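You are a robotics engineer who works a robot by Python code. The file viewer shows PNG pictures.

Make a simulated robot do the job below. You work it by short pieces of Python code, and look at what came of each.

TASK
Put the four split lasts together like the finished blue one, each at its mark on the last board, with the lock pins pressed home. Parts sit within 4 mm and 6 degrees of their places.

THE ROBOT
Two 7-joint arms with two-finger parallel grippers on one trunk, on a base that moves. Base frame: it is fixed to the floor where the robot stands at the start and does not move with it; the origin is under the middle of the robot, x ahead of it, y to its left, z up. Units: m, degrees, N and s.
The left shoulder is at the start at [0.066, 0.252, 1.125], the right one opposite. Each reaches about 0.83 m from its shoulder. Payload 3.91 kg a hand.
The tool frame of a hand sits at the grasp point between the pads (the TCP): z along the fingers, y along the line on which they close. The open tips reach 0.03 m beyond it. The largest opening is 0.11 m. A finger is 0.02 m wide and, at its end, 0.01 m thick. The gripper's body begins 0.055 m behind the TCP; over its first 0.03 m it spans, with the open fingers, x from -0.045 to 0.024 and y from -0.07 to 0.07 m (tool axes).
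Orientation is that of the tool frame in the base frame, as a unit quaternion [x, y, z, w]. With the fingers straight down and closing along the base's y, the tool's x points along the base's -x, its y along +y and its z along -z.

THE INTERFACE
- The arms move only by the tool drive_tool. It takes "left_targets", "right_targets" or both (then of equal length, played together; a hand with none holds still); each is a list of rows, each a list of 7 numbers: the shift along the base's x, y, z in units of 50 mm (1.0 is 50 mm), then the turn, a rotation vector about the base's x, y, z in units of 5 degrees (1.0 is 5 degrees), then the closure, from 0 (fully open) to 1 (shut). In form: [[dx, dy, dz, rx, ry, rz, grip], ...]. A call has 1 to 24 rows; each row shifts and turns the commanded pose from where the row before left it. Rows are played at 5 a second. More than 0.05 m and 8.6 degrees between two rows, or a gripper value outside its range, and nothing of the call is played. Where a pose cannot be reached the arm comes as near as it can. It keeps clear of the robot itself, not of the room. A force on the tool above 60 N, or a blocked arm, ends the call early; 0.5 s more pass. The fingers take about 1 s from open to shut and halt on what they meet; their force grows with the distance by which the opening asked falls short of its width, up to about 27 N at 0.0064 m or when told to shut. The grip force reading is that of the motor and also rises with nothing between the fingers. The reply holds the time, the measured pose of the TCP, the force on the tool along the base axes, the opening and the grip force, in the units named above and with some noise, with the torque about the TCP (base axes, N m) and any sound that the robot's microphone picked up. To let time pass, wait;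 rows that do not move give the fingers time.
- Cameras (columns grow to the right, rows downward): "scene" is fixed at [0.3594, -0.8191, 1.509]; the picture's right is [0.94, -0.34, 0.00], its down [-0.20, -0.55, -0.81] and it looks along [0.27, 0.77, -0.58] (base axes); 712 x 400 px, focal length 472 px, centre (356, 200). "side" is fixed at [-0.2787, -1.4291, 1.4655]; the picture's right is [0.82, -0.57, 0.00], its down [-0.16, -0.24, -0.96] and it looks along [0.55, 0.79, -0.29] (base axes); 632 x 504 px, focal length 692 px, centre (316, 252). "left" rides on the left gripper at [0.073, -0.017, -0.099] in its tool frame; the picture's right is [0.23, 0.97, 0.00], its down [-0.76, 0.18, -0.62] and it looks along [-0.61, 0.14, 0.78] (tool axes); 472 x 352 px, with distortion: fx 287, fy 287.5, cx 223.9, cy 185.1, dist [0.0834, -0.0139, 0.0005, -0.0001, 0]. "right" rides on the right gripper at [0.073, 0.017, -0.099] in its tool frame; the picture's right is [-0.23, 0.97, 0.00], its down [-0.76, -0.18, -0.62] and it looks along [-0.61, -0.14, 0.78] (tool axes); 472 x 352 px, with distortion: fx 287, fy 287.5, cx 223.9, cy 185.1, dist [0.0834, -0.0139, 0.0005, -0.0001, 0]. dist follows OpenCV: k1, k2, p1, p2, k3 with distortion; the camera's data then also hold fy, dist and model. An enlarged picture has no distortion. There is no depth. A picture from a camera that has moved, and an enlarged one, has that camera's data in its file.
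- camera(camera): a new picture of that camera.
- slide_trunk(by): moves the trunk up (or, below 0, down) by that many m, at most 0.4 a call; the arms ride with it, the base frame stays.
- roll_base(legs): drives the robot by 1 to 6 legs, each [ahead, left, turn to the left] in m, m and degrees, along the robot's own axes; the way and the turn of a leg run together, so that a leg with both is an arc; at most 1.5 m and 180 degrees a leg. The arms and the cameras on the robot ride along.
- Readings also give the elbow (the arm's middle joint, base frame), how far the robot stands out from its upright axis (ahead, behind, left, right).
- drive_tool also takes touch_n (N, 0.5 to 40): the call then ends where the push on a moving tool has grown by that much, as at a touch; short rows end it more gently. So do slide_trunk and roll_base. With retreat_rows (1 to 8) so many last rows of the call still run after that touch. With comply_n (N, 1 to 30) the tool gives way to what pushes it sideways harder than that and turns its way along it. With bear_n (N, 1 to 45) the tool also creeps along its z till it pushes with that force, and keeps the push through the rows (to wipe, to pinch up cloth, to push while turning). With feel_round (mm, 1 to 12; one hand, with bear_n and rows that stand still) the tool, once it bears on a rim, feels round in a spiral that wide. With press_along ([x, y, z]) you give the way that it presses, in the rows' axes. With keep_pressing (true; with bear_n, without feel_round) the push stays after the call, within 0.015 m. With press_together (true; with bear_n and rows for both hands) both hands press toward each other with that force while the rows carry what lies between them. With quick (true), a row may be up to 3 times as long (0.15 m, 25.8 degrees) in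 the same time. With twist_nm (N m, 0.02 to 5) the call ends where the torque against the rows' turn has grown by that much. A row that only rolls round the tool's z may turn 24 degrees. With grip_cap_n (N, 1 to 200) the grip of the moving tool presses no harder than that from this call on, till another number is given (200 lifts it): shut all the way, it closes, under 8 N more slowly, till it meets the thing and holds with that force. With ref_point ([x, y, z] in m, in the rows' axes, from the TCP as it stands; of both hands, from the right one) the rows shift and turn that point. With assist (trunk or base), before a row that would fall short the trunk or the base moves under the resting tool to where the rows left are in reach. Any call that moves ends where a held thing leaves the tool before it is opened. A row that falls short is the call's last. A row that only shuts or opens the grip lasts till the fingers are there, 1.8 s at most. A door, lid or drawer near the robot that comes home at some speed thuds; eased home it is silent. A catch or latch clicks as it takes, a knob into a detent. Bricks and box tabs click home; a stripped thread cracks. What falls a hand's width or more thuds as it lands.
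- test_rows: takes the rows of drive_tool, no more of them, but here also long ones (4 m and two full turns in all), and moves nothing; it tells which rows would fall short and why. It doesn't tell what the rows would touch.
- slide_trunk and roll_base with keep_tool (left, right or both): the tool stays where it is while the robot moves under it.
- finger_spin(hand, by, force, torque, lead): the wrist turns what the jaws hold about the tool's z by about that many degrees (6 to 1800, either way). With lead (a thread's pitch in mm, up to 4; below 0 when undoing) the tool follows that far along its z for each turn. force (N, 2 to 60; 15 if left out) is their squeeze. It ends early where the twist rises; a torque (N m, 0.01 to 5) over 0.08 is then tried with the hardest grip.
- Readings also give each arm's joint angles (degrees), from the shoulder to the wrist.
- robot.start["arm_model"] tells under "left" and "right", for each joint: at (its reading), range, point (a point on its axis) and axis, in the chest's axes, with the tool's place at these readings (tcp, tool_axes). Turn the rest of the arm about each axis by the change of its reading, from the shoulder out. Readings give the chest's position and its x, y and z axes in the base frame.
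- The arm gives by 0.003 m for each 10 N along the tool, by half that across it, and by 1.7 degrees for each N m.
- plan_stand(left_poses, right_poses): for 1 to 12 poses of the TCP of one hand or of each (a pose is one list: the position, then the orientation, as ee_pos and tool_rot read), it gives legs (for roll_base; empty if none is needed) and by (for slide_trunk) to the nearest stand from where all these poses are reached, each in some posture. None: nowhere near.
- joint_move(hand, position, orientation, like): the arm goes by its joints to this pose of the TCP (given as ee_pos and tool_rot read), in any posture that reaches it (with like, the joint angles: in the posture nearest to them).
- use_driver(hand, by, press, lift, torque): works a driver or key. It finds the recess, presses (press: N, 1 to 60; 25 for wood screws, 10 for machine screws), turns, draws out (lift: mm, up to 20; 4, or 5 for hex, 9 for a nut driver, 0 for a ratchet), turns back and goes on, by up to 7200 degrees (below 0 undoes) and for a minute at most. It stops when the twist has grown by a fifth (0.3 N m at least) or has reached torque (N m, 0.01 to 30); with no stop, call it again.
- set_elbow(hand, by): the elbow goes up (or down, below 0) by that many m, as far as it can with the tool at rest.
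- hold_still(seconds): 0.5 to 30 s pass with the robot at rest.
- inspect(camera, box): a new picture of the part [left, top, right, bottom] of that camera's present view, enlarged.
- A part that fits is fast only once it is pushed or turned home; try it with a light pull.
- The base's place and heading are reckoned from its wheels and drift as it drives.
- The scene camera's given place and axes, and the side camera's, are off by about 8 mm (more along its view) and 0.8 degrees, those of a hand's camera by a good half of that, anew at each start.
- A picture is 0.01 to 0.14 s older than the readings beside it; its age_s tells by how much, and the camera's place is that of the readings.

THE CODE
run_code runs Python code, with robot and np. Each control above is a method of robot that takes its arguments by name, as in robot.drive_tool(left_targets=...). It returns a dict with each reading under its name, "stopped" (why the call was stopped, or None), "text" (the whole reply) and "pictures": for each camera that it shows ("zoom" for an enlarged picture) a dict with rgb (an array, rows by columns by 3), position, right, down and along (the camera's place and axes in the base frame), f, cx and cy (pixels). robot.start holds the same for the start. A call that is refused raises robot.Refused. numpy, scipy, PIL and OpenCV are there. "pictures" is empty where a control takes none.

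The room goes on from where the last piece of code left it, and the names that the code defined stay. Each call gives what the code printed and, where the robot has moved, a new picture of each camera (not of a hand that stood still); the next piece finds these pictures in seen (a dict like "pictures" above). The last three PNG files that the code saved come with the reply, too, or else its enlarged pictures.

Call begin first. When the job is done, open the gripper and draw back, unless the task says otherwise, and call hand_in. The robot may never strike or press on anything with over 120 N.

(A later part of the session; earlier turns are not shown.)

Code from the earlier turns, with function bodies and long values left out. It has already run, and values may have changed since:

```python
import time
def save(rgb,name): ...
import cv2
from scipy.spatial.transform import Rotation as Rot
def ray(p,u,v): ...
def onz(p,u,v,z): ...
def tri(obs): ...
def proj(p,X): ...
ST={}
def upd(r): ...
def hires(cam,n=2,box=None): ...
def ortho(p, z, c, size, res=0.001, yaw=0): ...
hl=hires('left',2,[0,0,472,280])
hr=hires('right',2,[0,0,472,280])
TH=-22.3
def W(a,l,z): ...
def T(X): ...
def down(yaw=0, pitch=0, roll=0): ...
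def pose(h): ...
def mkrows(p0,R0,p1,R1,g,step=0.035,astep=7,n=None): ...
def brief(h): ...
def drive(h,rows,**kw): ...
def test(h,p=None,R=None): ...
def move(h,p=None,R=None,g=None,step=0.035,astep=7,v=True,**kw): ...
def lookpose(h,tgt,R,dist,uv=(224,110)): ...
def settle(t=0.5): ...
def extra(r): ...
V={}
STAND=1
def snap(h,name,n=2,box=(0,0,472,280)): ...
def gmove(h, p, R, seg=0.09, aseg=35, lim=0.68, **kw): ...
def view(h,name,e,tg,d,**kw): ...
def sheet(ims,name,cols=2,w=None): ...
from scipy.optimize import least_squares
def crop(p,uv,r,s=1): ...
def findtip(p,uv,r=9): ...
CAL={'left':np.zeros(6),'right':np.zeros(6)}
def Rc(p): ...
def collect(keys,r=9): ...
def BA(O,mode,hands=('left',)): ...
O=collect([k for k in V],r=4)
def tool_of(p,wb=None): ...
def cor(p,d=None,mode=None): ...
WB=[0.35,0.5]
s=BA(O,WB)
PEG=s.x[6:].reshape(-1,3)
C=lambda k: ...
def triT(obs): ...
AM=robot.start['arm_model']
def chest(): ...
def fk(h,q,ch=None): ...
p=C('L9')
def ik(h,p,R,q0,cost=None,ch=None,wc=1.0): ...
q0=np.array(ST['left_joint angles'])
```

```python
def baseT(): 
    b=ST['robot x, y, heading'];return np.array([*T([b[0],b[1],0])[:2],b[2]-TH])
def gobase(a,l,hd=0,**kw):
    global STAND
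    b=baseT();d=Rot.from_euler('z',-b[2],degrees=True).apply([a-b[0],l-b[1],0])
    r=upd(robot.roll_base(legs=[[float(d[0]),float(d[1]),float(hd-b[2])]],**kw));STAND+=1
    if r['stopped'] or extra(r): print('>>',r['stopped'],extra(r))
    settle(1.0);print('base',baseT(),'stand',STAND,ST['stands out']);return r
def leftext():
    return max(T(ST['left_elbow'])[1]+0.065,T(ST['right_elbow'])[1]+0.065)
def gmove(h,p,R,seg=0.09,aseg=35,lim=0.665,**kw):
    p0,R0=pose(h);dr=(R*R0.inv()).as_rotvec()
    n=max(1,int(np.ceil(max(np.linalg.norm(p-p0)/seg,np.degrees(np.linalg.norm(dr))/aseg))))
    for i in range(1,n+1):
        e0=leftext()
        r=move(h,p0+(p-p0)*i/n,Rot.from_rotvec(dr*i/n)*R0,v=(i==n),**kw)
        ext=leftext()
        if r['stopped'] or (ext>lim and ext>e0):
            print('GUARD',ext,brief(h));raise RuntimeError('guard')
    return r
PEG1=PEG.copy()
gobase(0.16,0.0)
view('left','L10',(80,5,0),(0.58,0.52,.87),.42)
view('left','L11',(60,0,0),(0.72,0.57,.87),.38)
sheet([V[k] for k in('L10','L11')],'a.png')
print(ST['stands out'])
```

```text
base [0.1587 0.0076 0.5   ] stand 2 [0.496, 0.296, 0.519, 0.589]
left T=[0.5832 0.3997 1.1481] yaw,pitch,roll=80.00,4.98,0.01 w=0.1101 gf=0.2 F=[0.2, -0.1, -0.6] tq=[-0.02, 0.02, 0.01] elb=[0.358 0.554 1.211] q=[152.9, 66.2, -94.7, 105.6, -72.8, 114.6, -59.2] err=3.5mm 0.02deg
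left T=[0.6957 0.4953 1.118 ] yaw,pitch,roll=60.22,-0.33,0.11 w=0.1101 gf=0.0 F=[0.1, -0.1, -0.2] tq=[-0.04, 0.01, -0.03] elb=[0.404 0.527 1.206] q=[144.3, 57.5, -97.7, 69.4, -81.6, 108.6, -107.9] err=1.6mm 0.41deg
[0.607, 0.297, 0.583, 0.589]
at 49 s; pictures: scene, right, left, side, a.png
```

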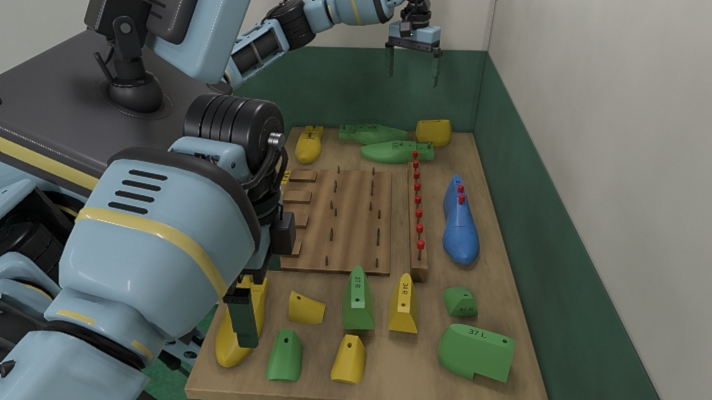

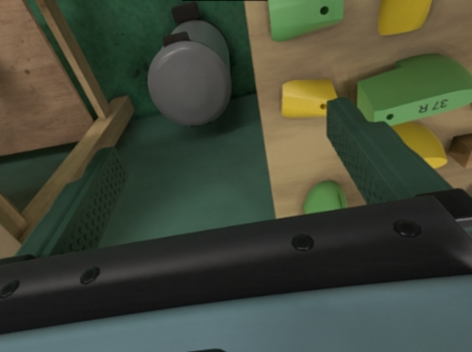

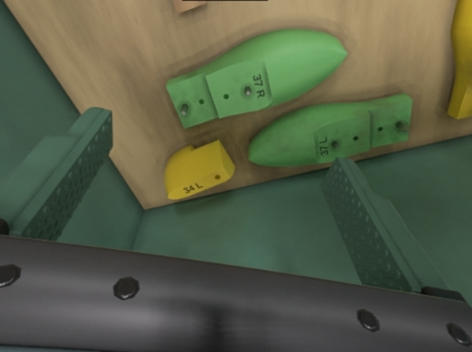

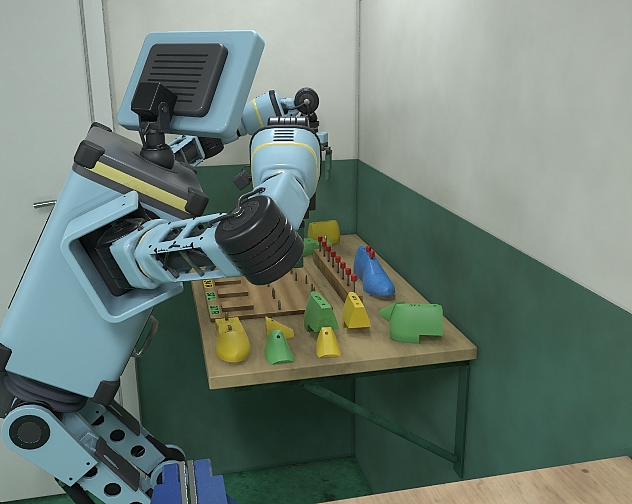

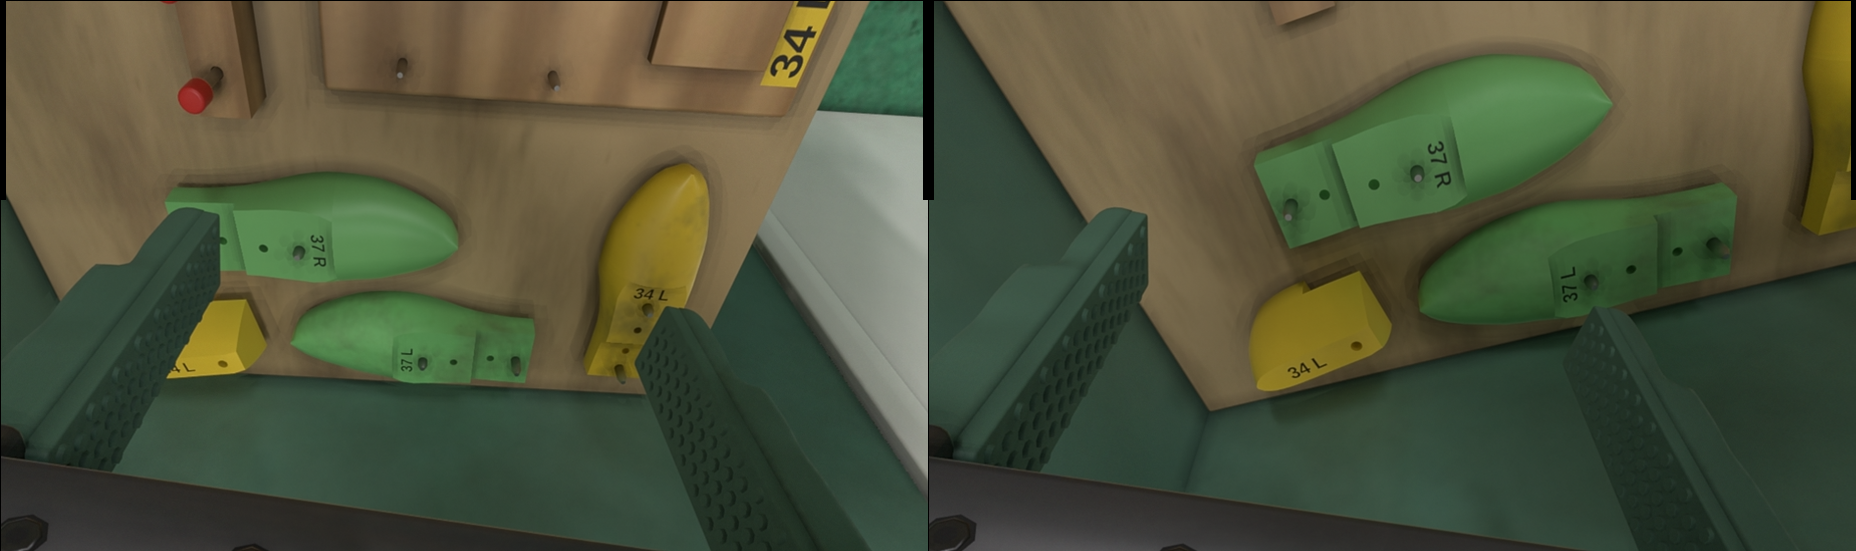

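```python
view('left','L12',(130,0,0),(0.60,0.58,.87),.34)
view('left','L13',(100,0,0),(0.45,0.58,.87),.33)
view('left','L14',(15,5,0),(0.70,0.59,.87),.36)
view('left','L15',(0,0,0),(0.60,0.33,.87),.36)
sheet([V[k] for k in('L12','L13','L14','L15')],'a.png')
print(ST['stands out'])
```

```text
left T=[0.6499 0.5435 1.0816] yaw,pitch,roll=129.87,-0.00,0.00 w=0.1101 gf=0.0 F=[0.5, -0.3, -0.3] tq=[-0.06, 0.0, -0.01] elb=[0.354 0.563 1.182] q=[142.1, 69.2, -97.7, 78.6, -84.5, 106.4, -41.0] err=1.3mm 0.13deg
left T=[0.4709 0.5255 1.0744] yaw,pitch,roll=100.44,0.34,-0.13 w=0.1101 gf=0.1 F=[-0.1, 0.4, 0.6] tq=[0.01, 0.02, -0.01] elb=[0.205 0.591 1.128] q=[139.5, 97.8, -85.0, 116.5, -80.2, 115.4, -59.2] err=2.7mm 0.57deg
left T=[0.6203 0.551  1.094 ] yaw,pitch,roll=15.08,5.18,-0.25 w=0.1101 gf=0.0 F=[1.4, -0.5, -0.4] tq=[0.0, -0.02, -0.02] elb=[0.323 0.577 1.162] q=[131.9, 76.5, -81.4, 88.2, -89.4, 108.2, -153.6] err=2.1mm 0.31deg
left T=[0.5318 0.3142 1.1011] yaw,pitch,roll=0.15,0.16,-0.20 w=0.1101 gf=0.2 F=[0.2, -0.4, 0.8] tq=[-0.01, -0.01, 0.01] elb=[0.375 0.554 1.178] q=[133.2, 66.3, -76.0, 124.2, -67.9, 109.1, -117.8] err=1.2mm 0.30deg
[0.425, 0.294, 0.616, 0.59]
at 65 s; pictures: scene, left, side, a.png
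```

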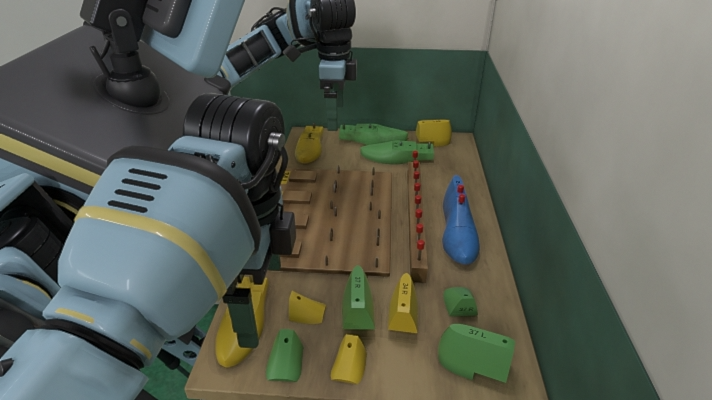

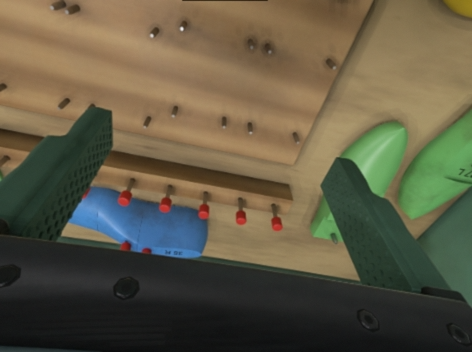

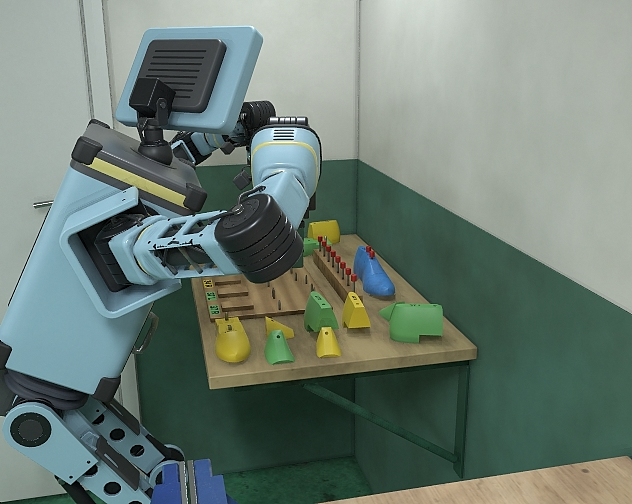

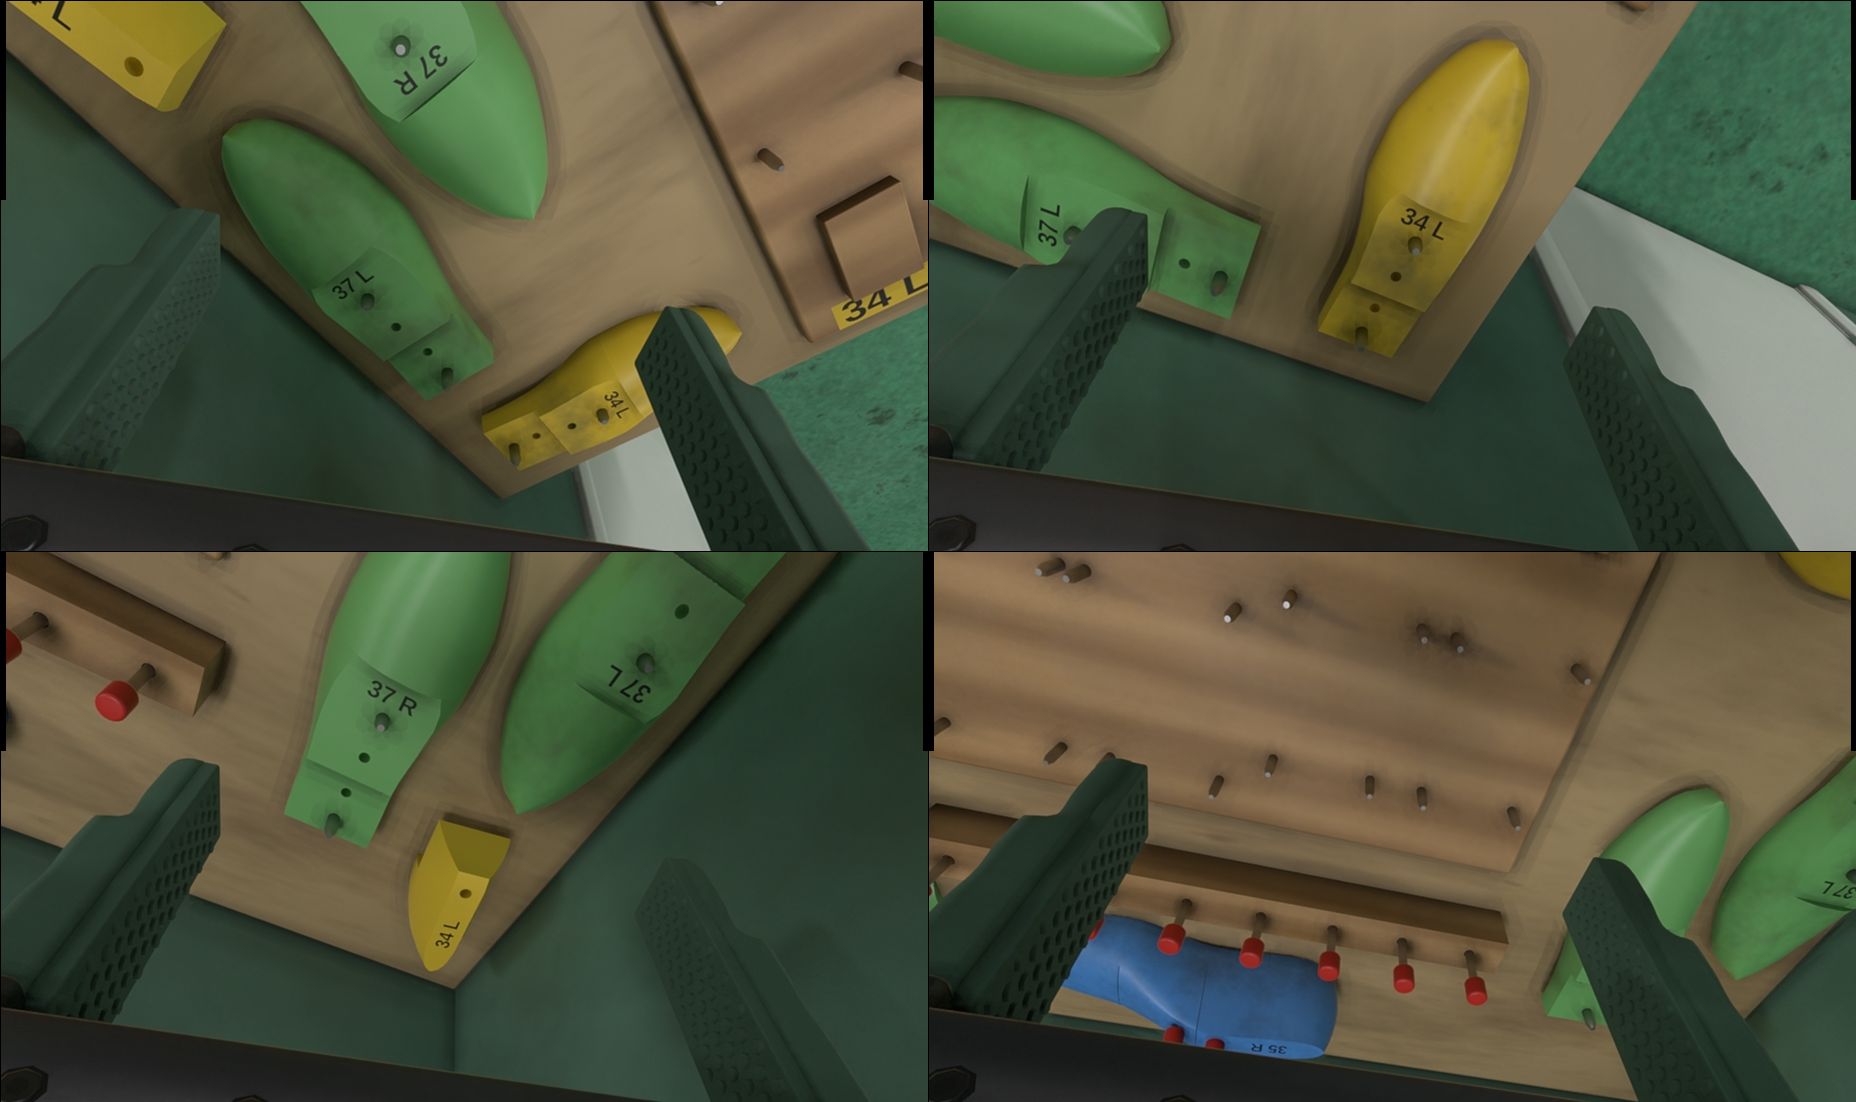

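```python
gmove('left',W(0.63,0.50,1.13),down(60))
cands=[((0,-15,0),(0.52,0.15,.86),.36),((40,0,0),(0.55,0.2,.86),.36),((90,0,0),(0.55,0.2,.86),.36),((-50,0,0),(0.55,0.13,.86),.34),((-100,0,0),(0.55,0.10,.86),.34),((-150,0,0),(0.5,0.12,.86),.34),((0,0,0),(0.55,-0.07,.86),.36),((-90,0,0),(0.55,-0.1,.86),.36),((90,0,0),(0.55,-0.05,.86),.36),((0,0,0),(0.75,-0.07,.86),.36),((90,0,0),(0.75,-0.05,.86),.36),((-70,0,0),(0.78,-0.1,.86),.36)]
for e,tg,d in cands:
    R=down(*e);p=lookpose('right',tg,R,d)
    print(e,tg,T(p).round(3),test('right',p,R)['text'][:150])
```

```text
left T=[0.6307 0.4973 1.1299] yaw,pitch,roll=60.22,-0.07,0.15 w=0.1101 gf=0.0 F=[-0.6, 0.4, 0.0] tq=[0.05, 0.01, -0.01] elb=[0.362 0.559 1.183] q=[136.0, 68.4, -81.9, 86.0, -84.5, 116.1, -100.9] err=2.8mm 0.27deg
(0, -15, 0) (0.52, 0.15, 0.86) [0.513 0.167 1.1  ] right hand would fall short: row 1 (row 1: the arm would meet the robot's body; short by 0.017 m and 1.0 degrees; the last pose is in reach with the t
(40, 0, 0) (0.55, 0.2, 0.86) [0.486 0.169 1.09 ] right hand would fall short: row 1 (row 1: the arm would meet the robot's body; short by 0.02 m and 2.0 degrees; the last pose is in reach with the tr
(90, 0, 0) (0.55, 0.2, 0.86) [0.533 0.131 1.09 ] every row is in reach
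(-50, 0, 0) (0.55, 0.13, 0.86) [0.522 0.186 1.072] right hand would fall short: row 1 (row 1: the arm would meet the robot's body; short by 0.038 m and 4.0 degrees; the last pose is in reach with the t
(-100, 0, 0) (0.55, 0.1, 0.86) [0.576 0.157 1.072] right hand would fall short: row 1 (row 1: the arm would meet the robot's body; short by 0.02 m and 5.0 degrees; another posture of the arm reaches th
(-150, 0, 0) (0.5, 0.12, 0.86) [0.56  0.137 1.072] right hand would fall short: row 1 (row 1: joint 1, 7 at its end (1 is at the shoulder); short by 0.127 m and 51.0 degrees; another posture of the arm
(0, 0, 0) (0.55, -0.07, 0.86) [ 0.481 -0.053  1.09 ] every row is in reach
(-90, 0, 0) (0.55, -0.1, 0.86) [ 0.567 -0.031  1.09 ] every row is in reach
(90, 0, 0) (0.55, -0.05, 0.86) [ 0.533 -0.119  1.09 ] every row is in reach
(0, 0, 0) (0.75, -0.07, 0.86) [ 0.681 -0.053  1.09 ] every row is in reach
(90, 0, 0) (0.75, -0.05, 0.86) [ 0.733 -0.119  1.09 ] every row is in reach
(-70, 0, 0) (0.78, -0.1, 0.86) [ 0.772 -0.029  1.09 ] every row is in reach
at 68 s; pictures: scene, left, side
```

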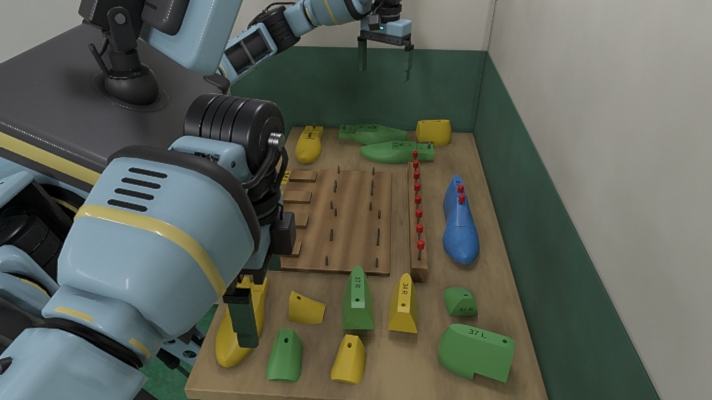

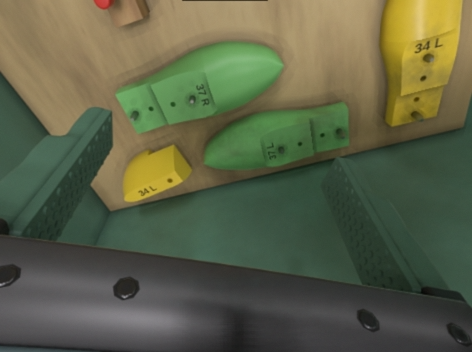

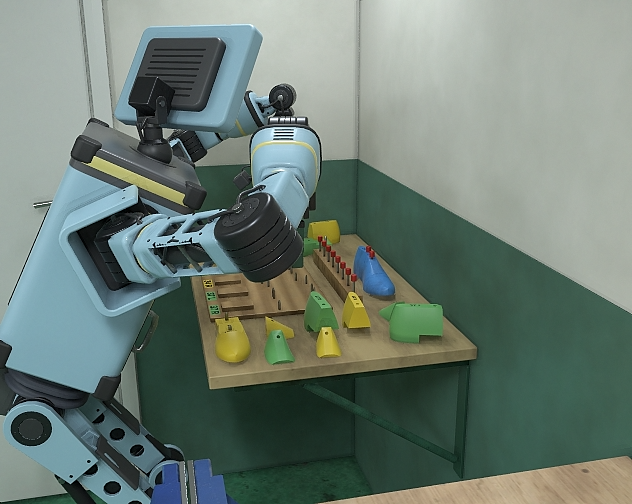

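```python
def ok(h,p,R):
    t=test(h,p,R)['text']
    if not t.startswith('every'): print('NO',T(p).round(3),t[:220])
    return t.startswith('every')
def views(h,L):
    ks=[]
    for name,e,tg,d in L:
        R=down(*e);p=lookpose(h,tg,R,d)
        if ok(h,p,R): gmove(h,p,R);snap(h,name);ks.append(name)
    return ks
ks=views('right',[('R1',(0,-10,0),(0.50,-0.05,.86),.36),('R2',(90,0,0),(0.53,-0.03,.86),.36),('R3',(90,0,0),(0.57,0.17,.86),.36),('R4',(45,0,0),(0.62,0.15,.86),.36)])
sheet([V[k] for k in ks],'a.png')
ks=views('right',[('R5',(0,-15,0),(0.60,0.08,.86),.36),('R6',(0,-10,0),(0.75,-0.05,.86),.36),('R7',(90,0,0),(0.75,-0.03,.86),.36),('R8',(-70,0,0),(0.76,-0.08,.86),.36)])
sheet([V[k] for k in ks],'b.png')
```

```text
right T=[ 0.4716 -0.0339  1.0988] yaw,pitch,roll=-0.16,-9.48,-0.01 w=0.1101 gf=0.0 F=[-0.9, 0.0, 0.6] tq=[-0.03, 0.03, 0.0] elb=[ 0.526 -0.34   1.254] q=[138.5, 22.1, -82.1, 118.1, 124.3, -92.8, 99.6] err=1.1mm 0.55deg
right T=[ 0.5131 -0.0988  1.0889] yaw,pitch,roll=90.13,-0.35,0.10 w=0.1101 gf=0.0 F=[0.6, 0.0, -0.2] tq=[0.01, -0.01, -0.03] elb=[ 0.514 -0.398  1.206] q=[129.1, 32.7, -75.3, 124.2, 111.1, -101.6, 5.2] err=1.2mm 0.38deg
right T=[0.5525 0.0998 1.0906] yaw,pitch,roll=90.13,0.19,-0.13 w=0.1101 gf=0.1 F=[0.2, -0.3, -0.9] tq=[-0.02, 0.01, -0.01] elb=[ 0.545 -0.206  1.224] q=[131.9, -1.5, -80.5, 89.6, 104.9, -98.7, 3.8] err=1.4mm 0.26deg
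right T=[0.5608 0.1125 1.0887] yaw,pitch,roll=45.14,-0.11,0.02 w=0.1101 gf=0.1 F=[0.1, 0.1, 0.2] tq=[-0.02, -0.04, -0.01] elb=[ 0.537 -0.193  1.238] q=[134.5, -3.5, -84.2, 85.4, 107.3, -96.0, 46.0] err=2.3mm 0.18deg
right T=[0.5917 0.0947 1.1013] yaw,pitch,roll=-0.16,-15.24,0.02 w=0.1101 gf=0.0 F=[-0.1, 0.0, 0.1] tq=[0.01, 0.02, -0.03] elb=[ 0.54  -0.195  1.237] q=[133.3, -3.6, -86.7, 70.1, 120.1, -101.1, 78.2] err=2.9mm 0.29deg
right T=[ 0.7233 -0.0331  1.0967] yaw,pitch,roll=0.04,-10.02,-0.22 w=0.1101 gf=0.1 F=[-0.6, -0.6, -0.1] tq=[-0.01, 0.04, 0.04] elb=[ 0.55  -0.253  1.223] q=[131.9, 7.0, -88.9, 57.4, 109.2, -106.6, 54.0] err=2.2mm 0.23deg
right T=[ 0.7335 -0.0992  1.0897] yaw,pitch,roll=89.97,0.13,0.19 w=0.1101 gf=0.1 F=[-0.3, 0.5, 1.0] tq=[-0.04, -0.01, -0.02] elb=[ 0.541 -0.329  1.208] q=[128.2, 20.1, -84.1, 73.6, 98.2, -102.4, -34.5] err=0.7mm 0.23deg
right T=[ 0.752  -0.0096  1.0917] yaw,pitch,roll=-69.81,0.17,-0.16 w=0.1101 gf=0.1 F=[-0.5, 0.0, 0.0] tq=[-0.02, -0.03, 0.0] elb=[ 0.548 -0.233  1.22 ] q=[128.1, 3.4, -86.5, 54.9, 97.7, -100.7, 122.9] err=1.7mm 0.30deg
at 102 s; pictures: scene, right, side, a.png, b.png
```

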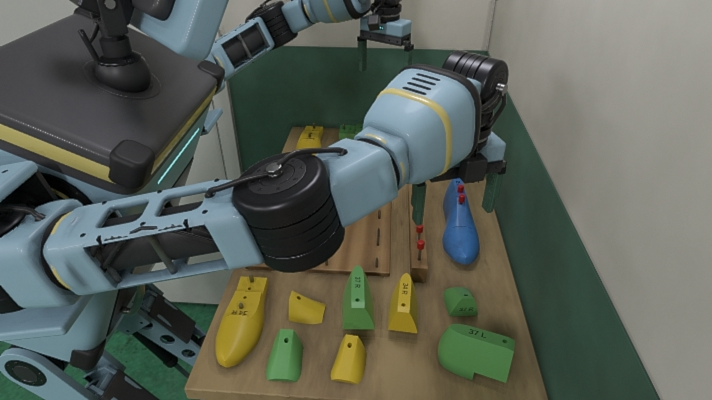

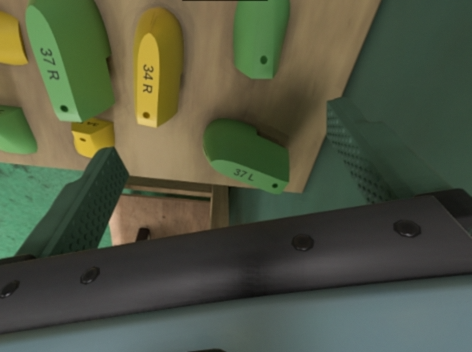

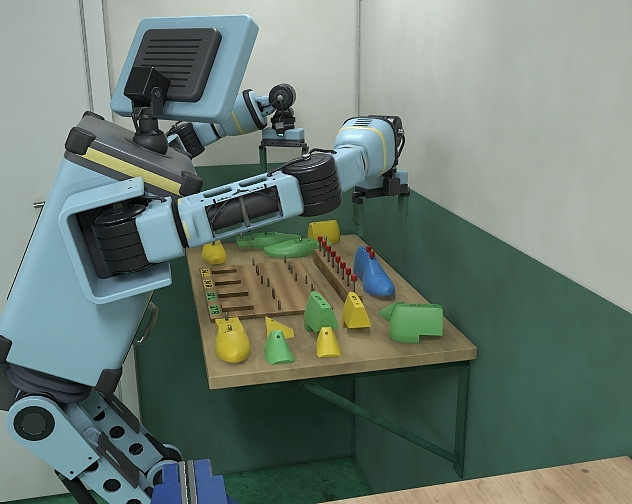

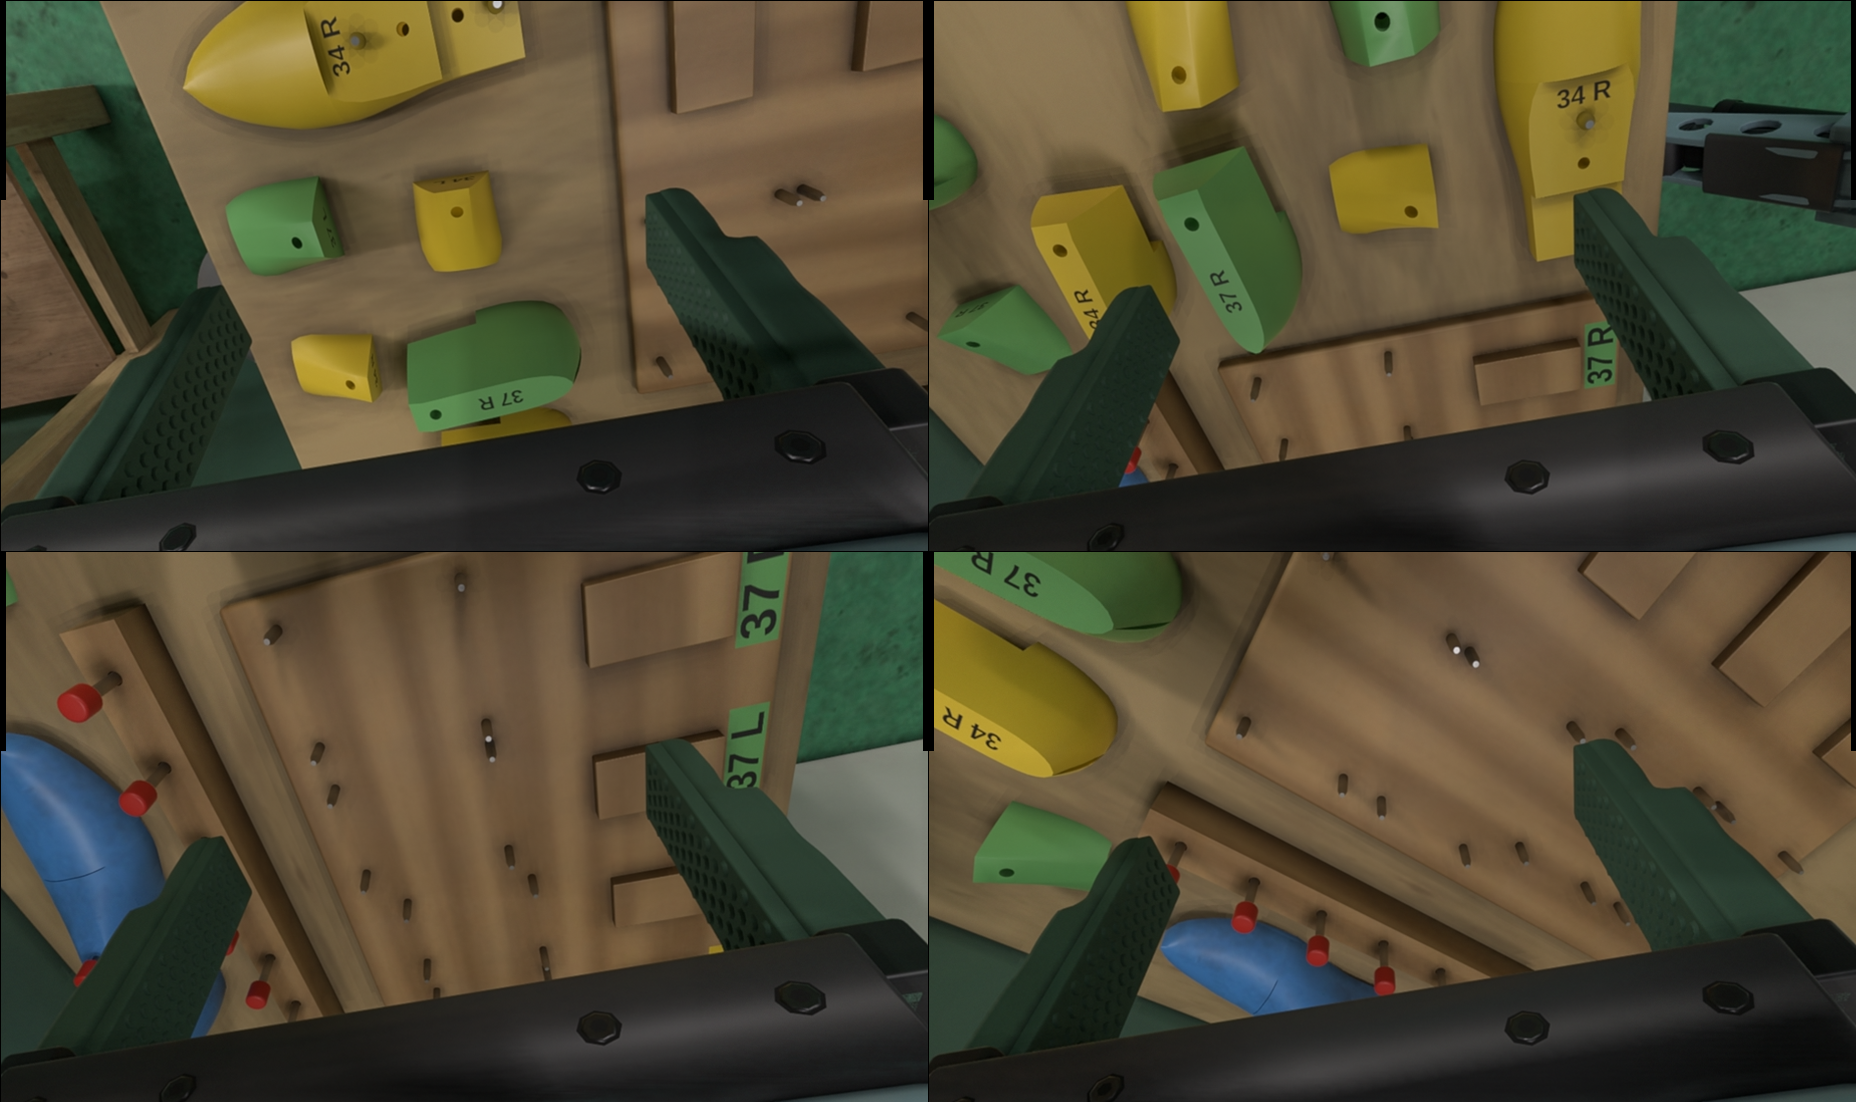

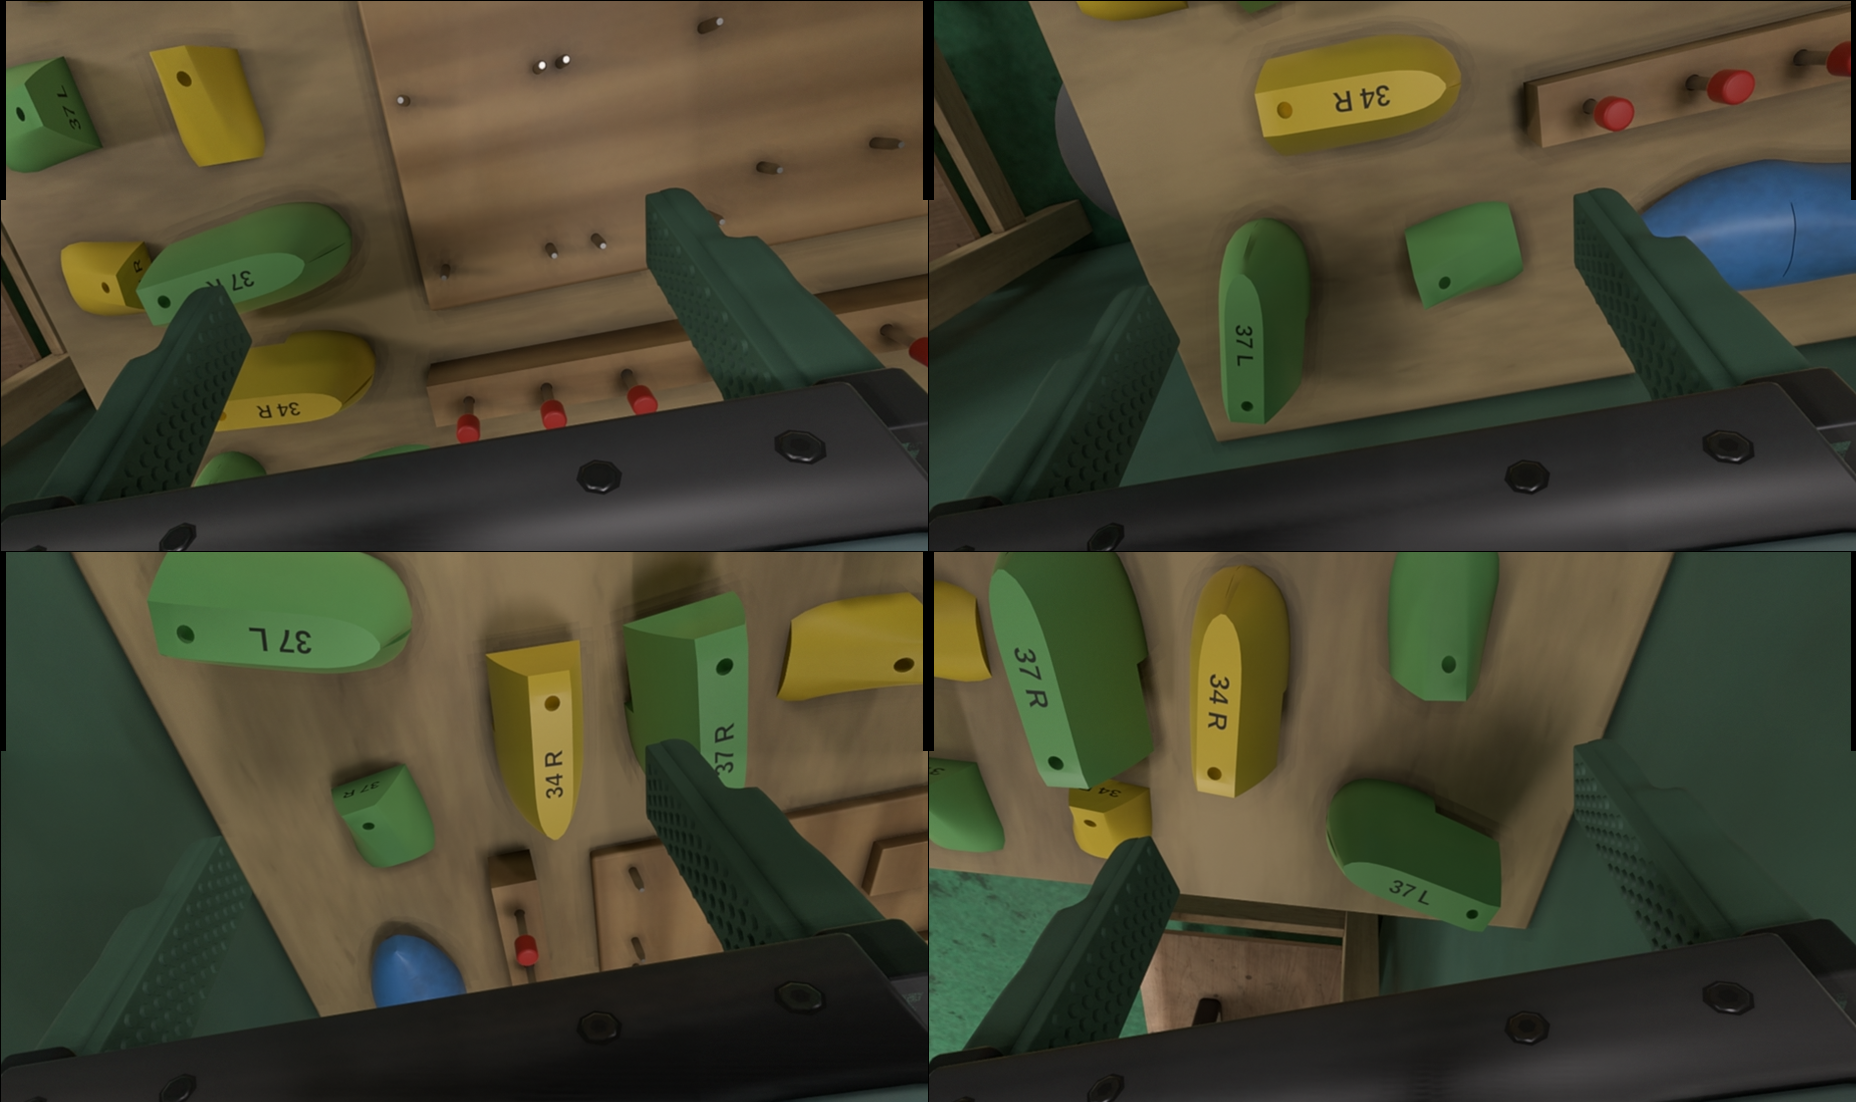

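```python
def findhole(p,uv,r=14,dbg=False):
    s=3;c=crop(p,uv,r,s).astype(np.float32);n=c.shape[0]
    g=cv2.GaussianBlur(c[...,:2].sum(2),(0,0),1.5)
    Y,X=np.mgrid[:n,:n];rr=np.hypot(X-r*s,Y-r*s)/s
    ring=(rr>0.8*r)&(rr<r);bg=np.median(g[ring])
    inn=np.percentile(g[rr<3],40)
    m=(g<(bg*0.55+inn*0.45)).astype(np.uint8)
    m=cv2.morphologyEx(m,cv2.MORPH_OPEN,np.ones((5,5),np.uint8))
    cs,_=cv2.findContours(m,cv2.RETR_EXTERNAL,cv2.CHAIN_APPROX_NONE)
    cs=[k for k in cs if len(k)>12 and cv2.pointPolygonTest(k,(r*s,r*s),True)>-6]
    if not cs: return None
    (x,y),(a,b),ang=cv2.fitEllipse(cv2.convexHull(max(cs,key=len)) if len(cv2.convexHull(max(cs,key=len)))>5 else max(cs,key=len))
    if max(a,b)/s>1.75*r: return None
    return np.array([uv[0]+x/s-r,uv[1]+y/s-r]),max(a,b)/s
HO={'F34R.h1':[('R1',403,29),('R2',656,162)],'I37L':[('R1',297,242),('R2',454,21),('R5',20,114)],'I34L':[('R1',457,212),('R2',483,211),('R5',184,78),('R7',903,113)],
'I34R':[('R1',349,384),('R2',251,74),('R5',105,287),('R8',162,272)],'I37R':[('R2',45,344),('R4',78,321),('R6',516,282),('R7',368,275),('R8',520,113)],
'H37R':[('R1',435,414),('R2',263,224),('R5',164,301),('R7',724,115),('R8',127,212)],'H34R':[('R2',131,250),('R6',356,110),('R7',552,152),('R8',286,222)],'H37L':[('R6',318,405),('R7',185,83),('R8',544,363)],
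'F37R.h1':[('L10',263,248),('L11',446,184),('L14',364,207)],'F37R.h2':[('L11',396,195),('L14',346,241)],
'F37L.h1':[('L10',453,362),('L11',703,268),('L12',396,326),('L14',682,60)],'F37L.h2':[('L10',490,358),('L11',749,251),('L12',428,352),('L13',256,263)],
'F34L.h1':[('L10',637,330),('L12',572,426),('L13',467,276)],'F34L.h2':[('L10',625,351),('L12',536,435),('L13',446,308)],'H34L':[('L10',223,363),('L11',428,346),('L12',134,67),('L14',465,342)]}
OB=[];PT={}
for n,obs in HO.items():
    oo=[]
    for k,u,v in obs:
        f=findhole(V[k],(u,v),13)
        uv=np.array([u,v],float) if f is None or np.linalg.norm(f[0]-[u,v])>2 else f[0]
        oo.append((k,*uv));OB.append((k,n,uv))
    X,e=triT(oo);PT[n]=W(*X);print(n,X,e)
# register pegs for stand 2
def pegshift(k,P,rng=20):
    p=C(k);uv=proj(p,P);ts=[(i,findtip(V[k],u,rng)) for i,u in enumerate(uv)]
    return [(i,t-uv[i]) for i,t in ts if t is not None]
for k in('L15','L10','R3','R4','R5'): print(k,[(i,d.round(0).tolist()) for i,d in pegshift(k,PEG1,12)])
```

```text
F34R.h1 [ 0.4085 -0.0444  0.8855] [2.28, 2.28]
I37L [ 0.4969 -0.1316  0.8882] [2.5, 2.91, 1.21]
I34L [ 0.5022 -0.037   0.8811] [4.06, 2.02, 3.13, 5.0]
I34R [ 0.5968 -0.1315  0.8849] [2.6, 2.59, 0.73, 0.87]
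I37R [ 0.7943 -0.0133  0.8878] [0.25, 2.3, 2.02, 3.34, 3.22]
H37R [ 0.6069 -0.0732  0.9234] [3.54, 1.68, 2.38, 5.47, 1.96]
H34R [ 0.6833 -0.0718  0.9189] [0.98, 1.36, 3.6, 3.0]
H37L [ 0.8296 -0.1387  0.9282] [0.82, 2.58, 2.83]
F37R.h1 [0.7098 0.5424 0.8883] [0.05, 0.25, 0.26]
F37R.h2 [0.7408 0.5426 0.8811] [0.26, 0.26]
F37L.h1 [0.5685 0.6437 0.8878] [0.21, 0.21, 0.13, 0.54]
F37L.h2 [0.5377 0.6439 0.8809] [0.06, 0.13, 0.14, 0.31]
F34L.h1 [0.4256 0.6015 0.8849] [0.3, 0.23, 0.43]
F34L.h2 [0.4261 0.6297 0.8783] [0.34, 0.18, 0.43]
H34L [0.7481 0.63   0.9177] [0.31, 0.18, 0.44, 0.35]
L15 [(1, [5.0, -1.0]), (2, [5.0, -1.0]), (3, [5.0, -1.0]), (4, [5.0, -1.0]), (5, [5.0, -1.0]), (6, [5.0, -1.0]), (7, [5.0, -1.0]), (9, [4.0, -1.0]), (11, [4.0, -0.0]), (12, [4.0, -1.0]), (13, [4.0, -1.0]), (14, [4.0, -0.0]), (15, [4.0, -1.0])]
L10 [(7, [1.0, 2.0]), (15, [2.0, 3.0])]
R3 [(0, [-4.0, 14.0]), (1, [-5.0, 6.0]), (2, [-5.0, 6.0]), (3, [-6.0, 2.0]), (4, [-6.0, 2.0]), (5, [-7.0, 0.0]), (8, [3.0, 7.0]), (9, [0.0, 4.0]), (10, [-1.0, 3.0]), (11, [-2.0, 1.0]), (12, [-3.0, 1.0]), (13, [-4.0, -0.0])]
R4 [(1, [-5.0, 4.0]), (2, [-5.0, 3.0]), (3, [-9.0, 2.0]), (4, [-10.0, 1.0]), (5, [-12.0, 0.0]), (6, [-13.0, -0.0]), (8, [1.0, -1.0]), (9, [-2.0, -1.0]), (10, [-3.0, -1.0]), (11, [-5.0, -2.0]), (12, [-6.0, -2.0]), (13, [-8.0, -2.0])]
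R5 [(0, [-2.0, -1.0]), (1, [-7.0, 1.0]), (2, [-7.0, 1.0]), (3, [-13.0, 3.0]), (8, [-6.0, -4.0]), (9, [-8.0, -4.0]), (10, [-9.0, -3.0]), (11, [-12.0, -2.0]), (12, [-14.0, -1.0])]
at 102 s; pictures: none, as the robot has not moved
```

```python
for k,i,t in O: OB.append((k,f'peg{i}',t))
for k in('L15','L10','R1','R2','R3','R4','R5','R7'):
    uv=proj(C(k),PEG1)
    for i,d in pegshift(k,PEG1,13): OB.append((k,f'peg{i}',uv[i]+d))
for i in range(16): PT[f'peg{i}']=PEG1[i].copy()
STF={1:np.zeros(3),2:np.zeros(3)}   # stand correction: rot about z at the board centre, dx, dy
BC=W(0.55,0.25,0.86)
def tostand(P,st): return Rot.from_rotvec([0,0,st[2]]).apply(P-BC)+BC+np.array([st[0],st[1],0])
def bigBA(OB,wb=None,fitw=False,verbose=True,vs=None):
    names=sorted({o[1] for o in OB});keys=sorted({o[0] for o in OB})
    idx={k:[names.index(o[1]) for o in OB if o[0]==k] for k in keys};ob={k:np.array([o[2] for o in OB if o[0]==k]) for k in keys}
    P0=np.array([PT[n] for n in names])
    def f(x):
        P=x[17:17+P0.size].reshape(-1,3);w=x[15:17] if fitw else (WB if wb is None else wb);r=[]
        for j,k in enumerate(keys):
            p=V[k];Q=P[idx[k]]
            if p['stand']==1: Q=tostand(Q,x[12:15])
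            r.append((proj(cor(p,x[:6] if p['cam']=='left' else x[6:12],w),Q)-ob[k]).ravel())
        return np.concatenate(r+[(P-P0).ravel()*1,(x[15:17]-WB)*1e-3])
    s=least_squares(f,np.concatenate([CAL['left'],CAL['right'],STF[1],WB,P0.ravel()]),loss='soft_l1',f_scale=0.4,x_scale='jac',max_nfev=40)
    res=s.fun[:2*len(OB)].reshape(-1,2);e=np.linalg.norm(res,axis=1);kk=np.array([k for k in keys for _ in idx[k]]);nn=[names[i] for k in keys for i in idx[k]]
    print('median',np.median(e),'90%',np.percentile(e,90),'\nL',s.x[:6],'\nR',s.x[6:12],'\nstand',s.x[12:15],'w',s.x[15:17])
    if verbose: print([(k,np.median(res[kk==k],0).round(1).tolist()) for k in keys])
    bad=[(k,n) for k,n,x in zip(kk,nn,e) if x>3];print('bad',bad)
    return s,dict(zip(names,s.x[17:].reshape(-1,3))),bad
t=time.time()
s,P,bad=bigBA(OB);print(time.time()-t)
CAL['left']=s.x[:6];CAL['right']=s.x[6:12];STF[1]=s.x[12:15];PT.update(P)
OB=[o for o in OB if (o[0],o[1]) not in bad]
s,P,bad=bigBA(OB,fitw=True)
for n in P: print(n,T(P[n]))
```

```text
median 0.4253018213963364 90% 1.0622789911474424 
L [-0.0003 -0.0047 -0.0012 -0.0017 -0.0062  0.0005] 
R [ 0.0017  0.0057 -0.0075  0.011   0.0067 -0.0018] 
stand [ 0.0002 -0.0026  0.0002] w [0.35 0.5 ]
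[('L1', [-0.4, 0.1]), ('L10', [0.1, 0.2]), ('L11', [0.1, -0.4]), ('L12', [-0.2, 0.1]), ('L13', [-0.0, -0.5]), ('L14', [0.2, 0.5]), ('L15', [-0.1, -0.3]), ('L2', [-0.1, -0.1]), ('L3', [0.4, 0.0]), ('L4', [-0.0, -0.1]), ('L5', [0.0, 0.2]), ('L6', [-0.3, -0.3]), ('L7', [0.4, 0.4]), ('L8', [-0.0, 0.2]), ('R1', [-0.4, -0.5]), ('R2', [0.4, 0.2]), ('R3', [-0.0, -1.0]), ('R4', [-0.0, 0.5]), ('R5', [0.5, 0.2]), ('R6', [-1.5, -1.1]), ('R7', [-0.5, 0.0]), ('R8', [0.1, -0.1])]
bad [(np.str_('R3'), 'peg2')]
15.956737995147705
median 0.38605516321258737 90% 0.948441592283943 
L [-0.0001 -0.0049 -0.0009 -0.0015 -0.0067  0.0005] 
R [ 0.002   0.0052 -0.0075  0.0102  0.005  -0.0005] 
stand [ 0.0003 -0.0026  0.0009] w [0.3719 0.8175]
[('L1', [-0.4, 0.0]), ('L10', [0.0, 0.2]), ('L11', [0.0, -0.3]), ('L12', [-0.0, -0.1]), ('L13', [0.0, -0.3]), ('L14', [0.2, 0.3]), ('L15', [-0.1, -0.4]), ('L2', [0.0, -0.1]), ('L3', [0.4, 0.0]), ('L4', [-0.1, -0.1]), ('L5', [-0.0, 0.3]), ('L6', [-0.1, -0.4]), ('L7', [0.2, 0.1]), ('L8', [0.1, 0.6]), ('R1', [-0.3, -0.5]), ('R2', [0.3, 0.2]), ('R3', [-0.2, -0.8]), ('R4', [0.1, 0.4]), ('R5', [0.3, 0.3]), ('R6', [-1.3, -1.1]), ('R7', [-0.4, 0.0]), ('R8', [0.1, -0.1])]
bad []
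F34L.h1 [0.4255 0.6016 0.8842]
F34L.h2 [0.4262 0.6297 0.8778]
F34R.h1 [ 0.4042 -0.0424  0.8825]
F37L.h1 [0.5686 0.6438 0.8872]
F37L.h2 [0.5378 0.6439 0.8803]
F37R.h1 [0.7099 0.5425 0.8877]
F37R.h2 [0.7407 0.5426 0.8808]
H34L [0.7485 0.6303 0.9167]
H34R [ 0.6821 -0.0712  0.9198]
H37L [ 0.8332 -0.1394  0.9264]
H37R [ 0.6058 -0.0722  0.9265]
I34L [ 0.4989 -0.0363  0.885 ]
I34R [ 0.5975 -0.1314  0.8846]
I37L [ 0.4955 -0.1323  0.8879]
I37R [ 0.7954 -0.0112  0.8877]
peg0 [0.5346 0.0759 0.8861]
peg1 [0.5349 0.1518 0.8856]
peg10 [0.6347 0.1719 0.8856]
peg11 [0.6349 0.2378 0.8854]
peg12 [0.6135 0.269  0.8843]
peg13 [0.6137 0.3298 0.8842]
peg14 [0.6138 0.3631 0.8842]
peg15 [0.6141 0.424  0.884 ]
peg2 [0.5351 0.1641 0.8853]
peg3 [0.5352 0.2401 0.8854]
peg4 [0.5229 0.2674 0.8842]
peg5 [0.5231 0.3372 0.8842]
peg6 [0.5231 0.3562 0.8839]
peg7 [0.5232 0.426  0.884 ]
peg8 [0.6343 0.0779 0.8857]
peg9 [0.6345 0.1439 0.8857]
at 102 s; pictures: none, as the robot has not moved
```

```python
WB=[0.36,0.65]
s,P,bad=bigBA(OB,verbose=False);CAL['left']=s.x[:6];CAL['right']=s.x[6:12];STF[1]=s.x[12:15];PT.update(P)
PEG=np.array([PT[f'peg{i}'] for i in range(16)])
ims=[robot.inspect(camera='side',box=b)['pictures']['zoom'] for b in([255,295,360,379],[345,280,450,364],[310,220,415,304],[200,295,305,379])]
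sheet(ims,'a.png')
gmove('right',W(0.62,-0.10,1.08),down(0))
R=down(0,25,0);p=lookpose('right',(0.52,-0.08,0.88),R,0.24);print(T(p));ok('right',p,R)
```

```text
median 0.39971359955335173 90% 0.9637895608732929 
L [-0.0002 -0.0048 -0.0011 -0.0016 -0.0065  0.0006] 
R [ 0.0018  0.0054 -0.0075  0.0107  0.006  -0.0011] 
stand [ 0.0003 -0.0026  0.0005] w [0.36 0.65]
bad []
right T=[ 0.6206 -0.0992  1.0809] yaw,pitch,roll=-0.19,0.29,0.29 w=0.1101 gf=0.0 F=[0.2, 0.8, -0.4] tq=[0.02, 0.0, 0.0] elb=[ 0.52  -0.385  1.201] q=[128.9, 30.2, -80.9, 104.1, 103.6, -101.6, 76.7] err=1.3mm 0.45deg
[ 0.4495 -0.0743  0.98  ]
NO [ 0.45  -0.074  0.98 ] right hand would fall short: row 1 (row 1: joint 4 at its end (1 is at the shoulder); short by 0.037 m and 5.0 degrees; the last pose is in reach with the trunk moved by 0.1 m; with assist the robot looks for a place fro
at 105 s; pictures: scene, right, side, a.png
```

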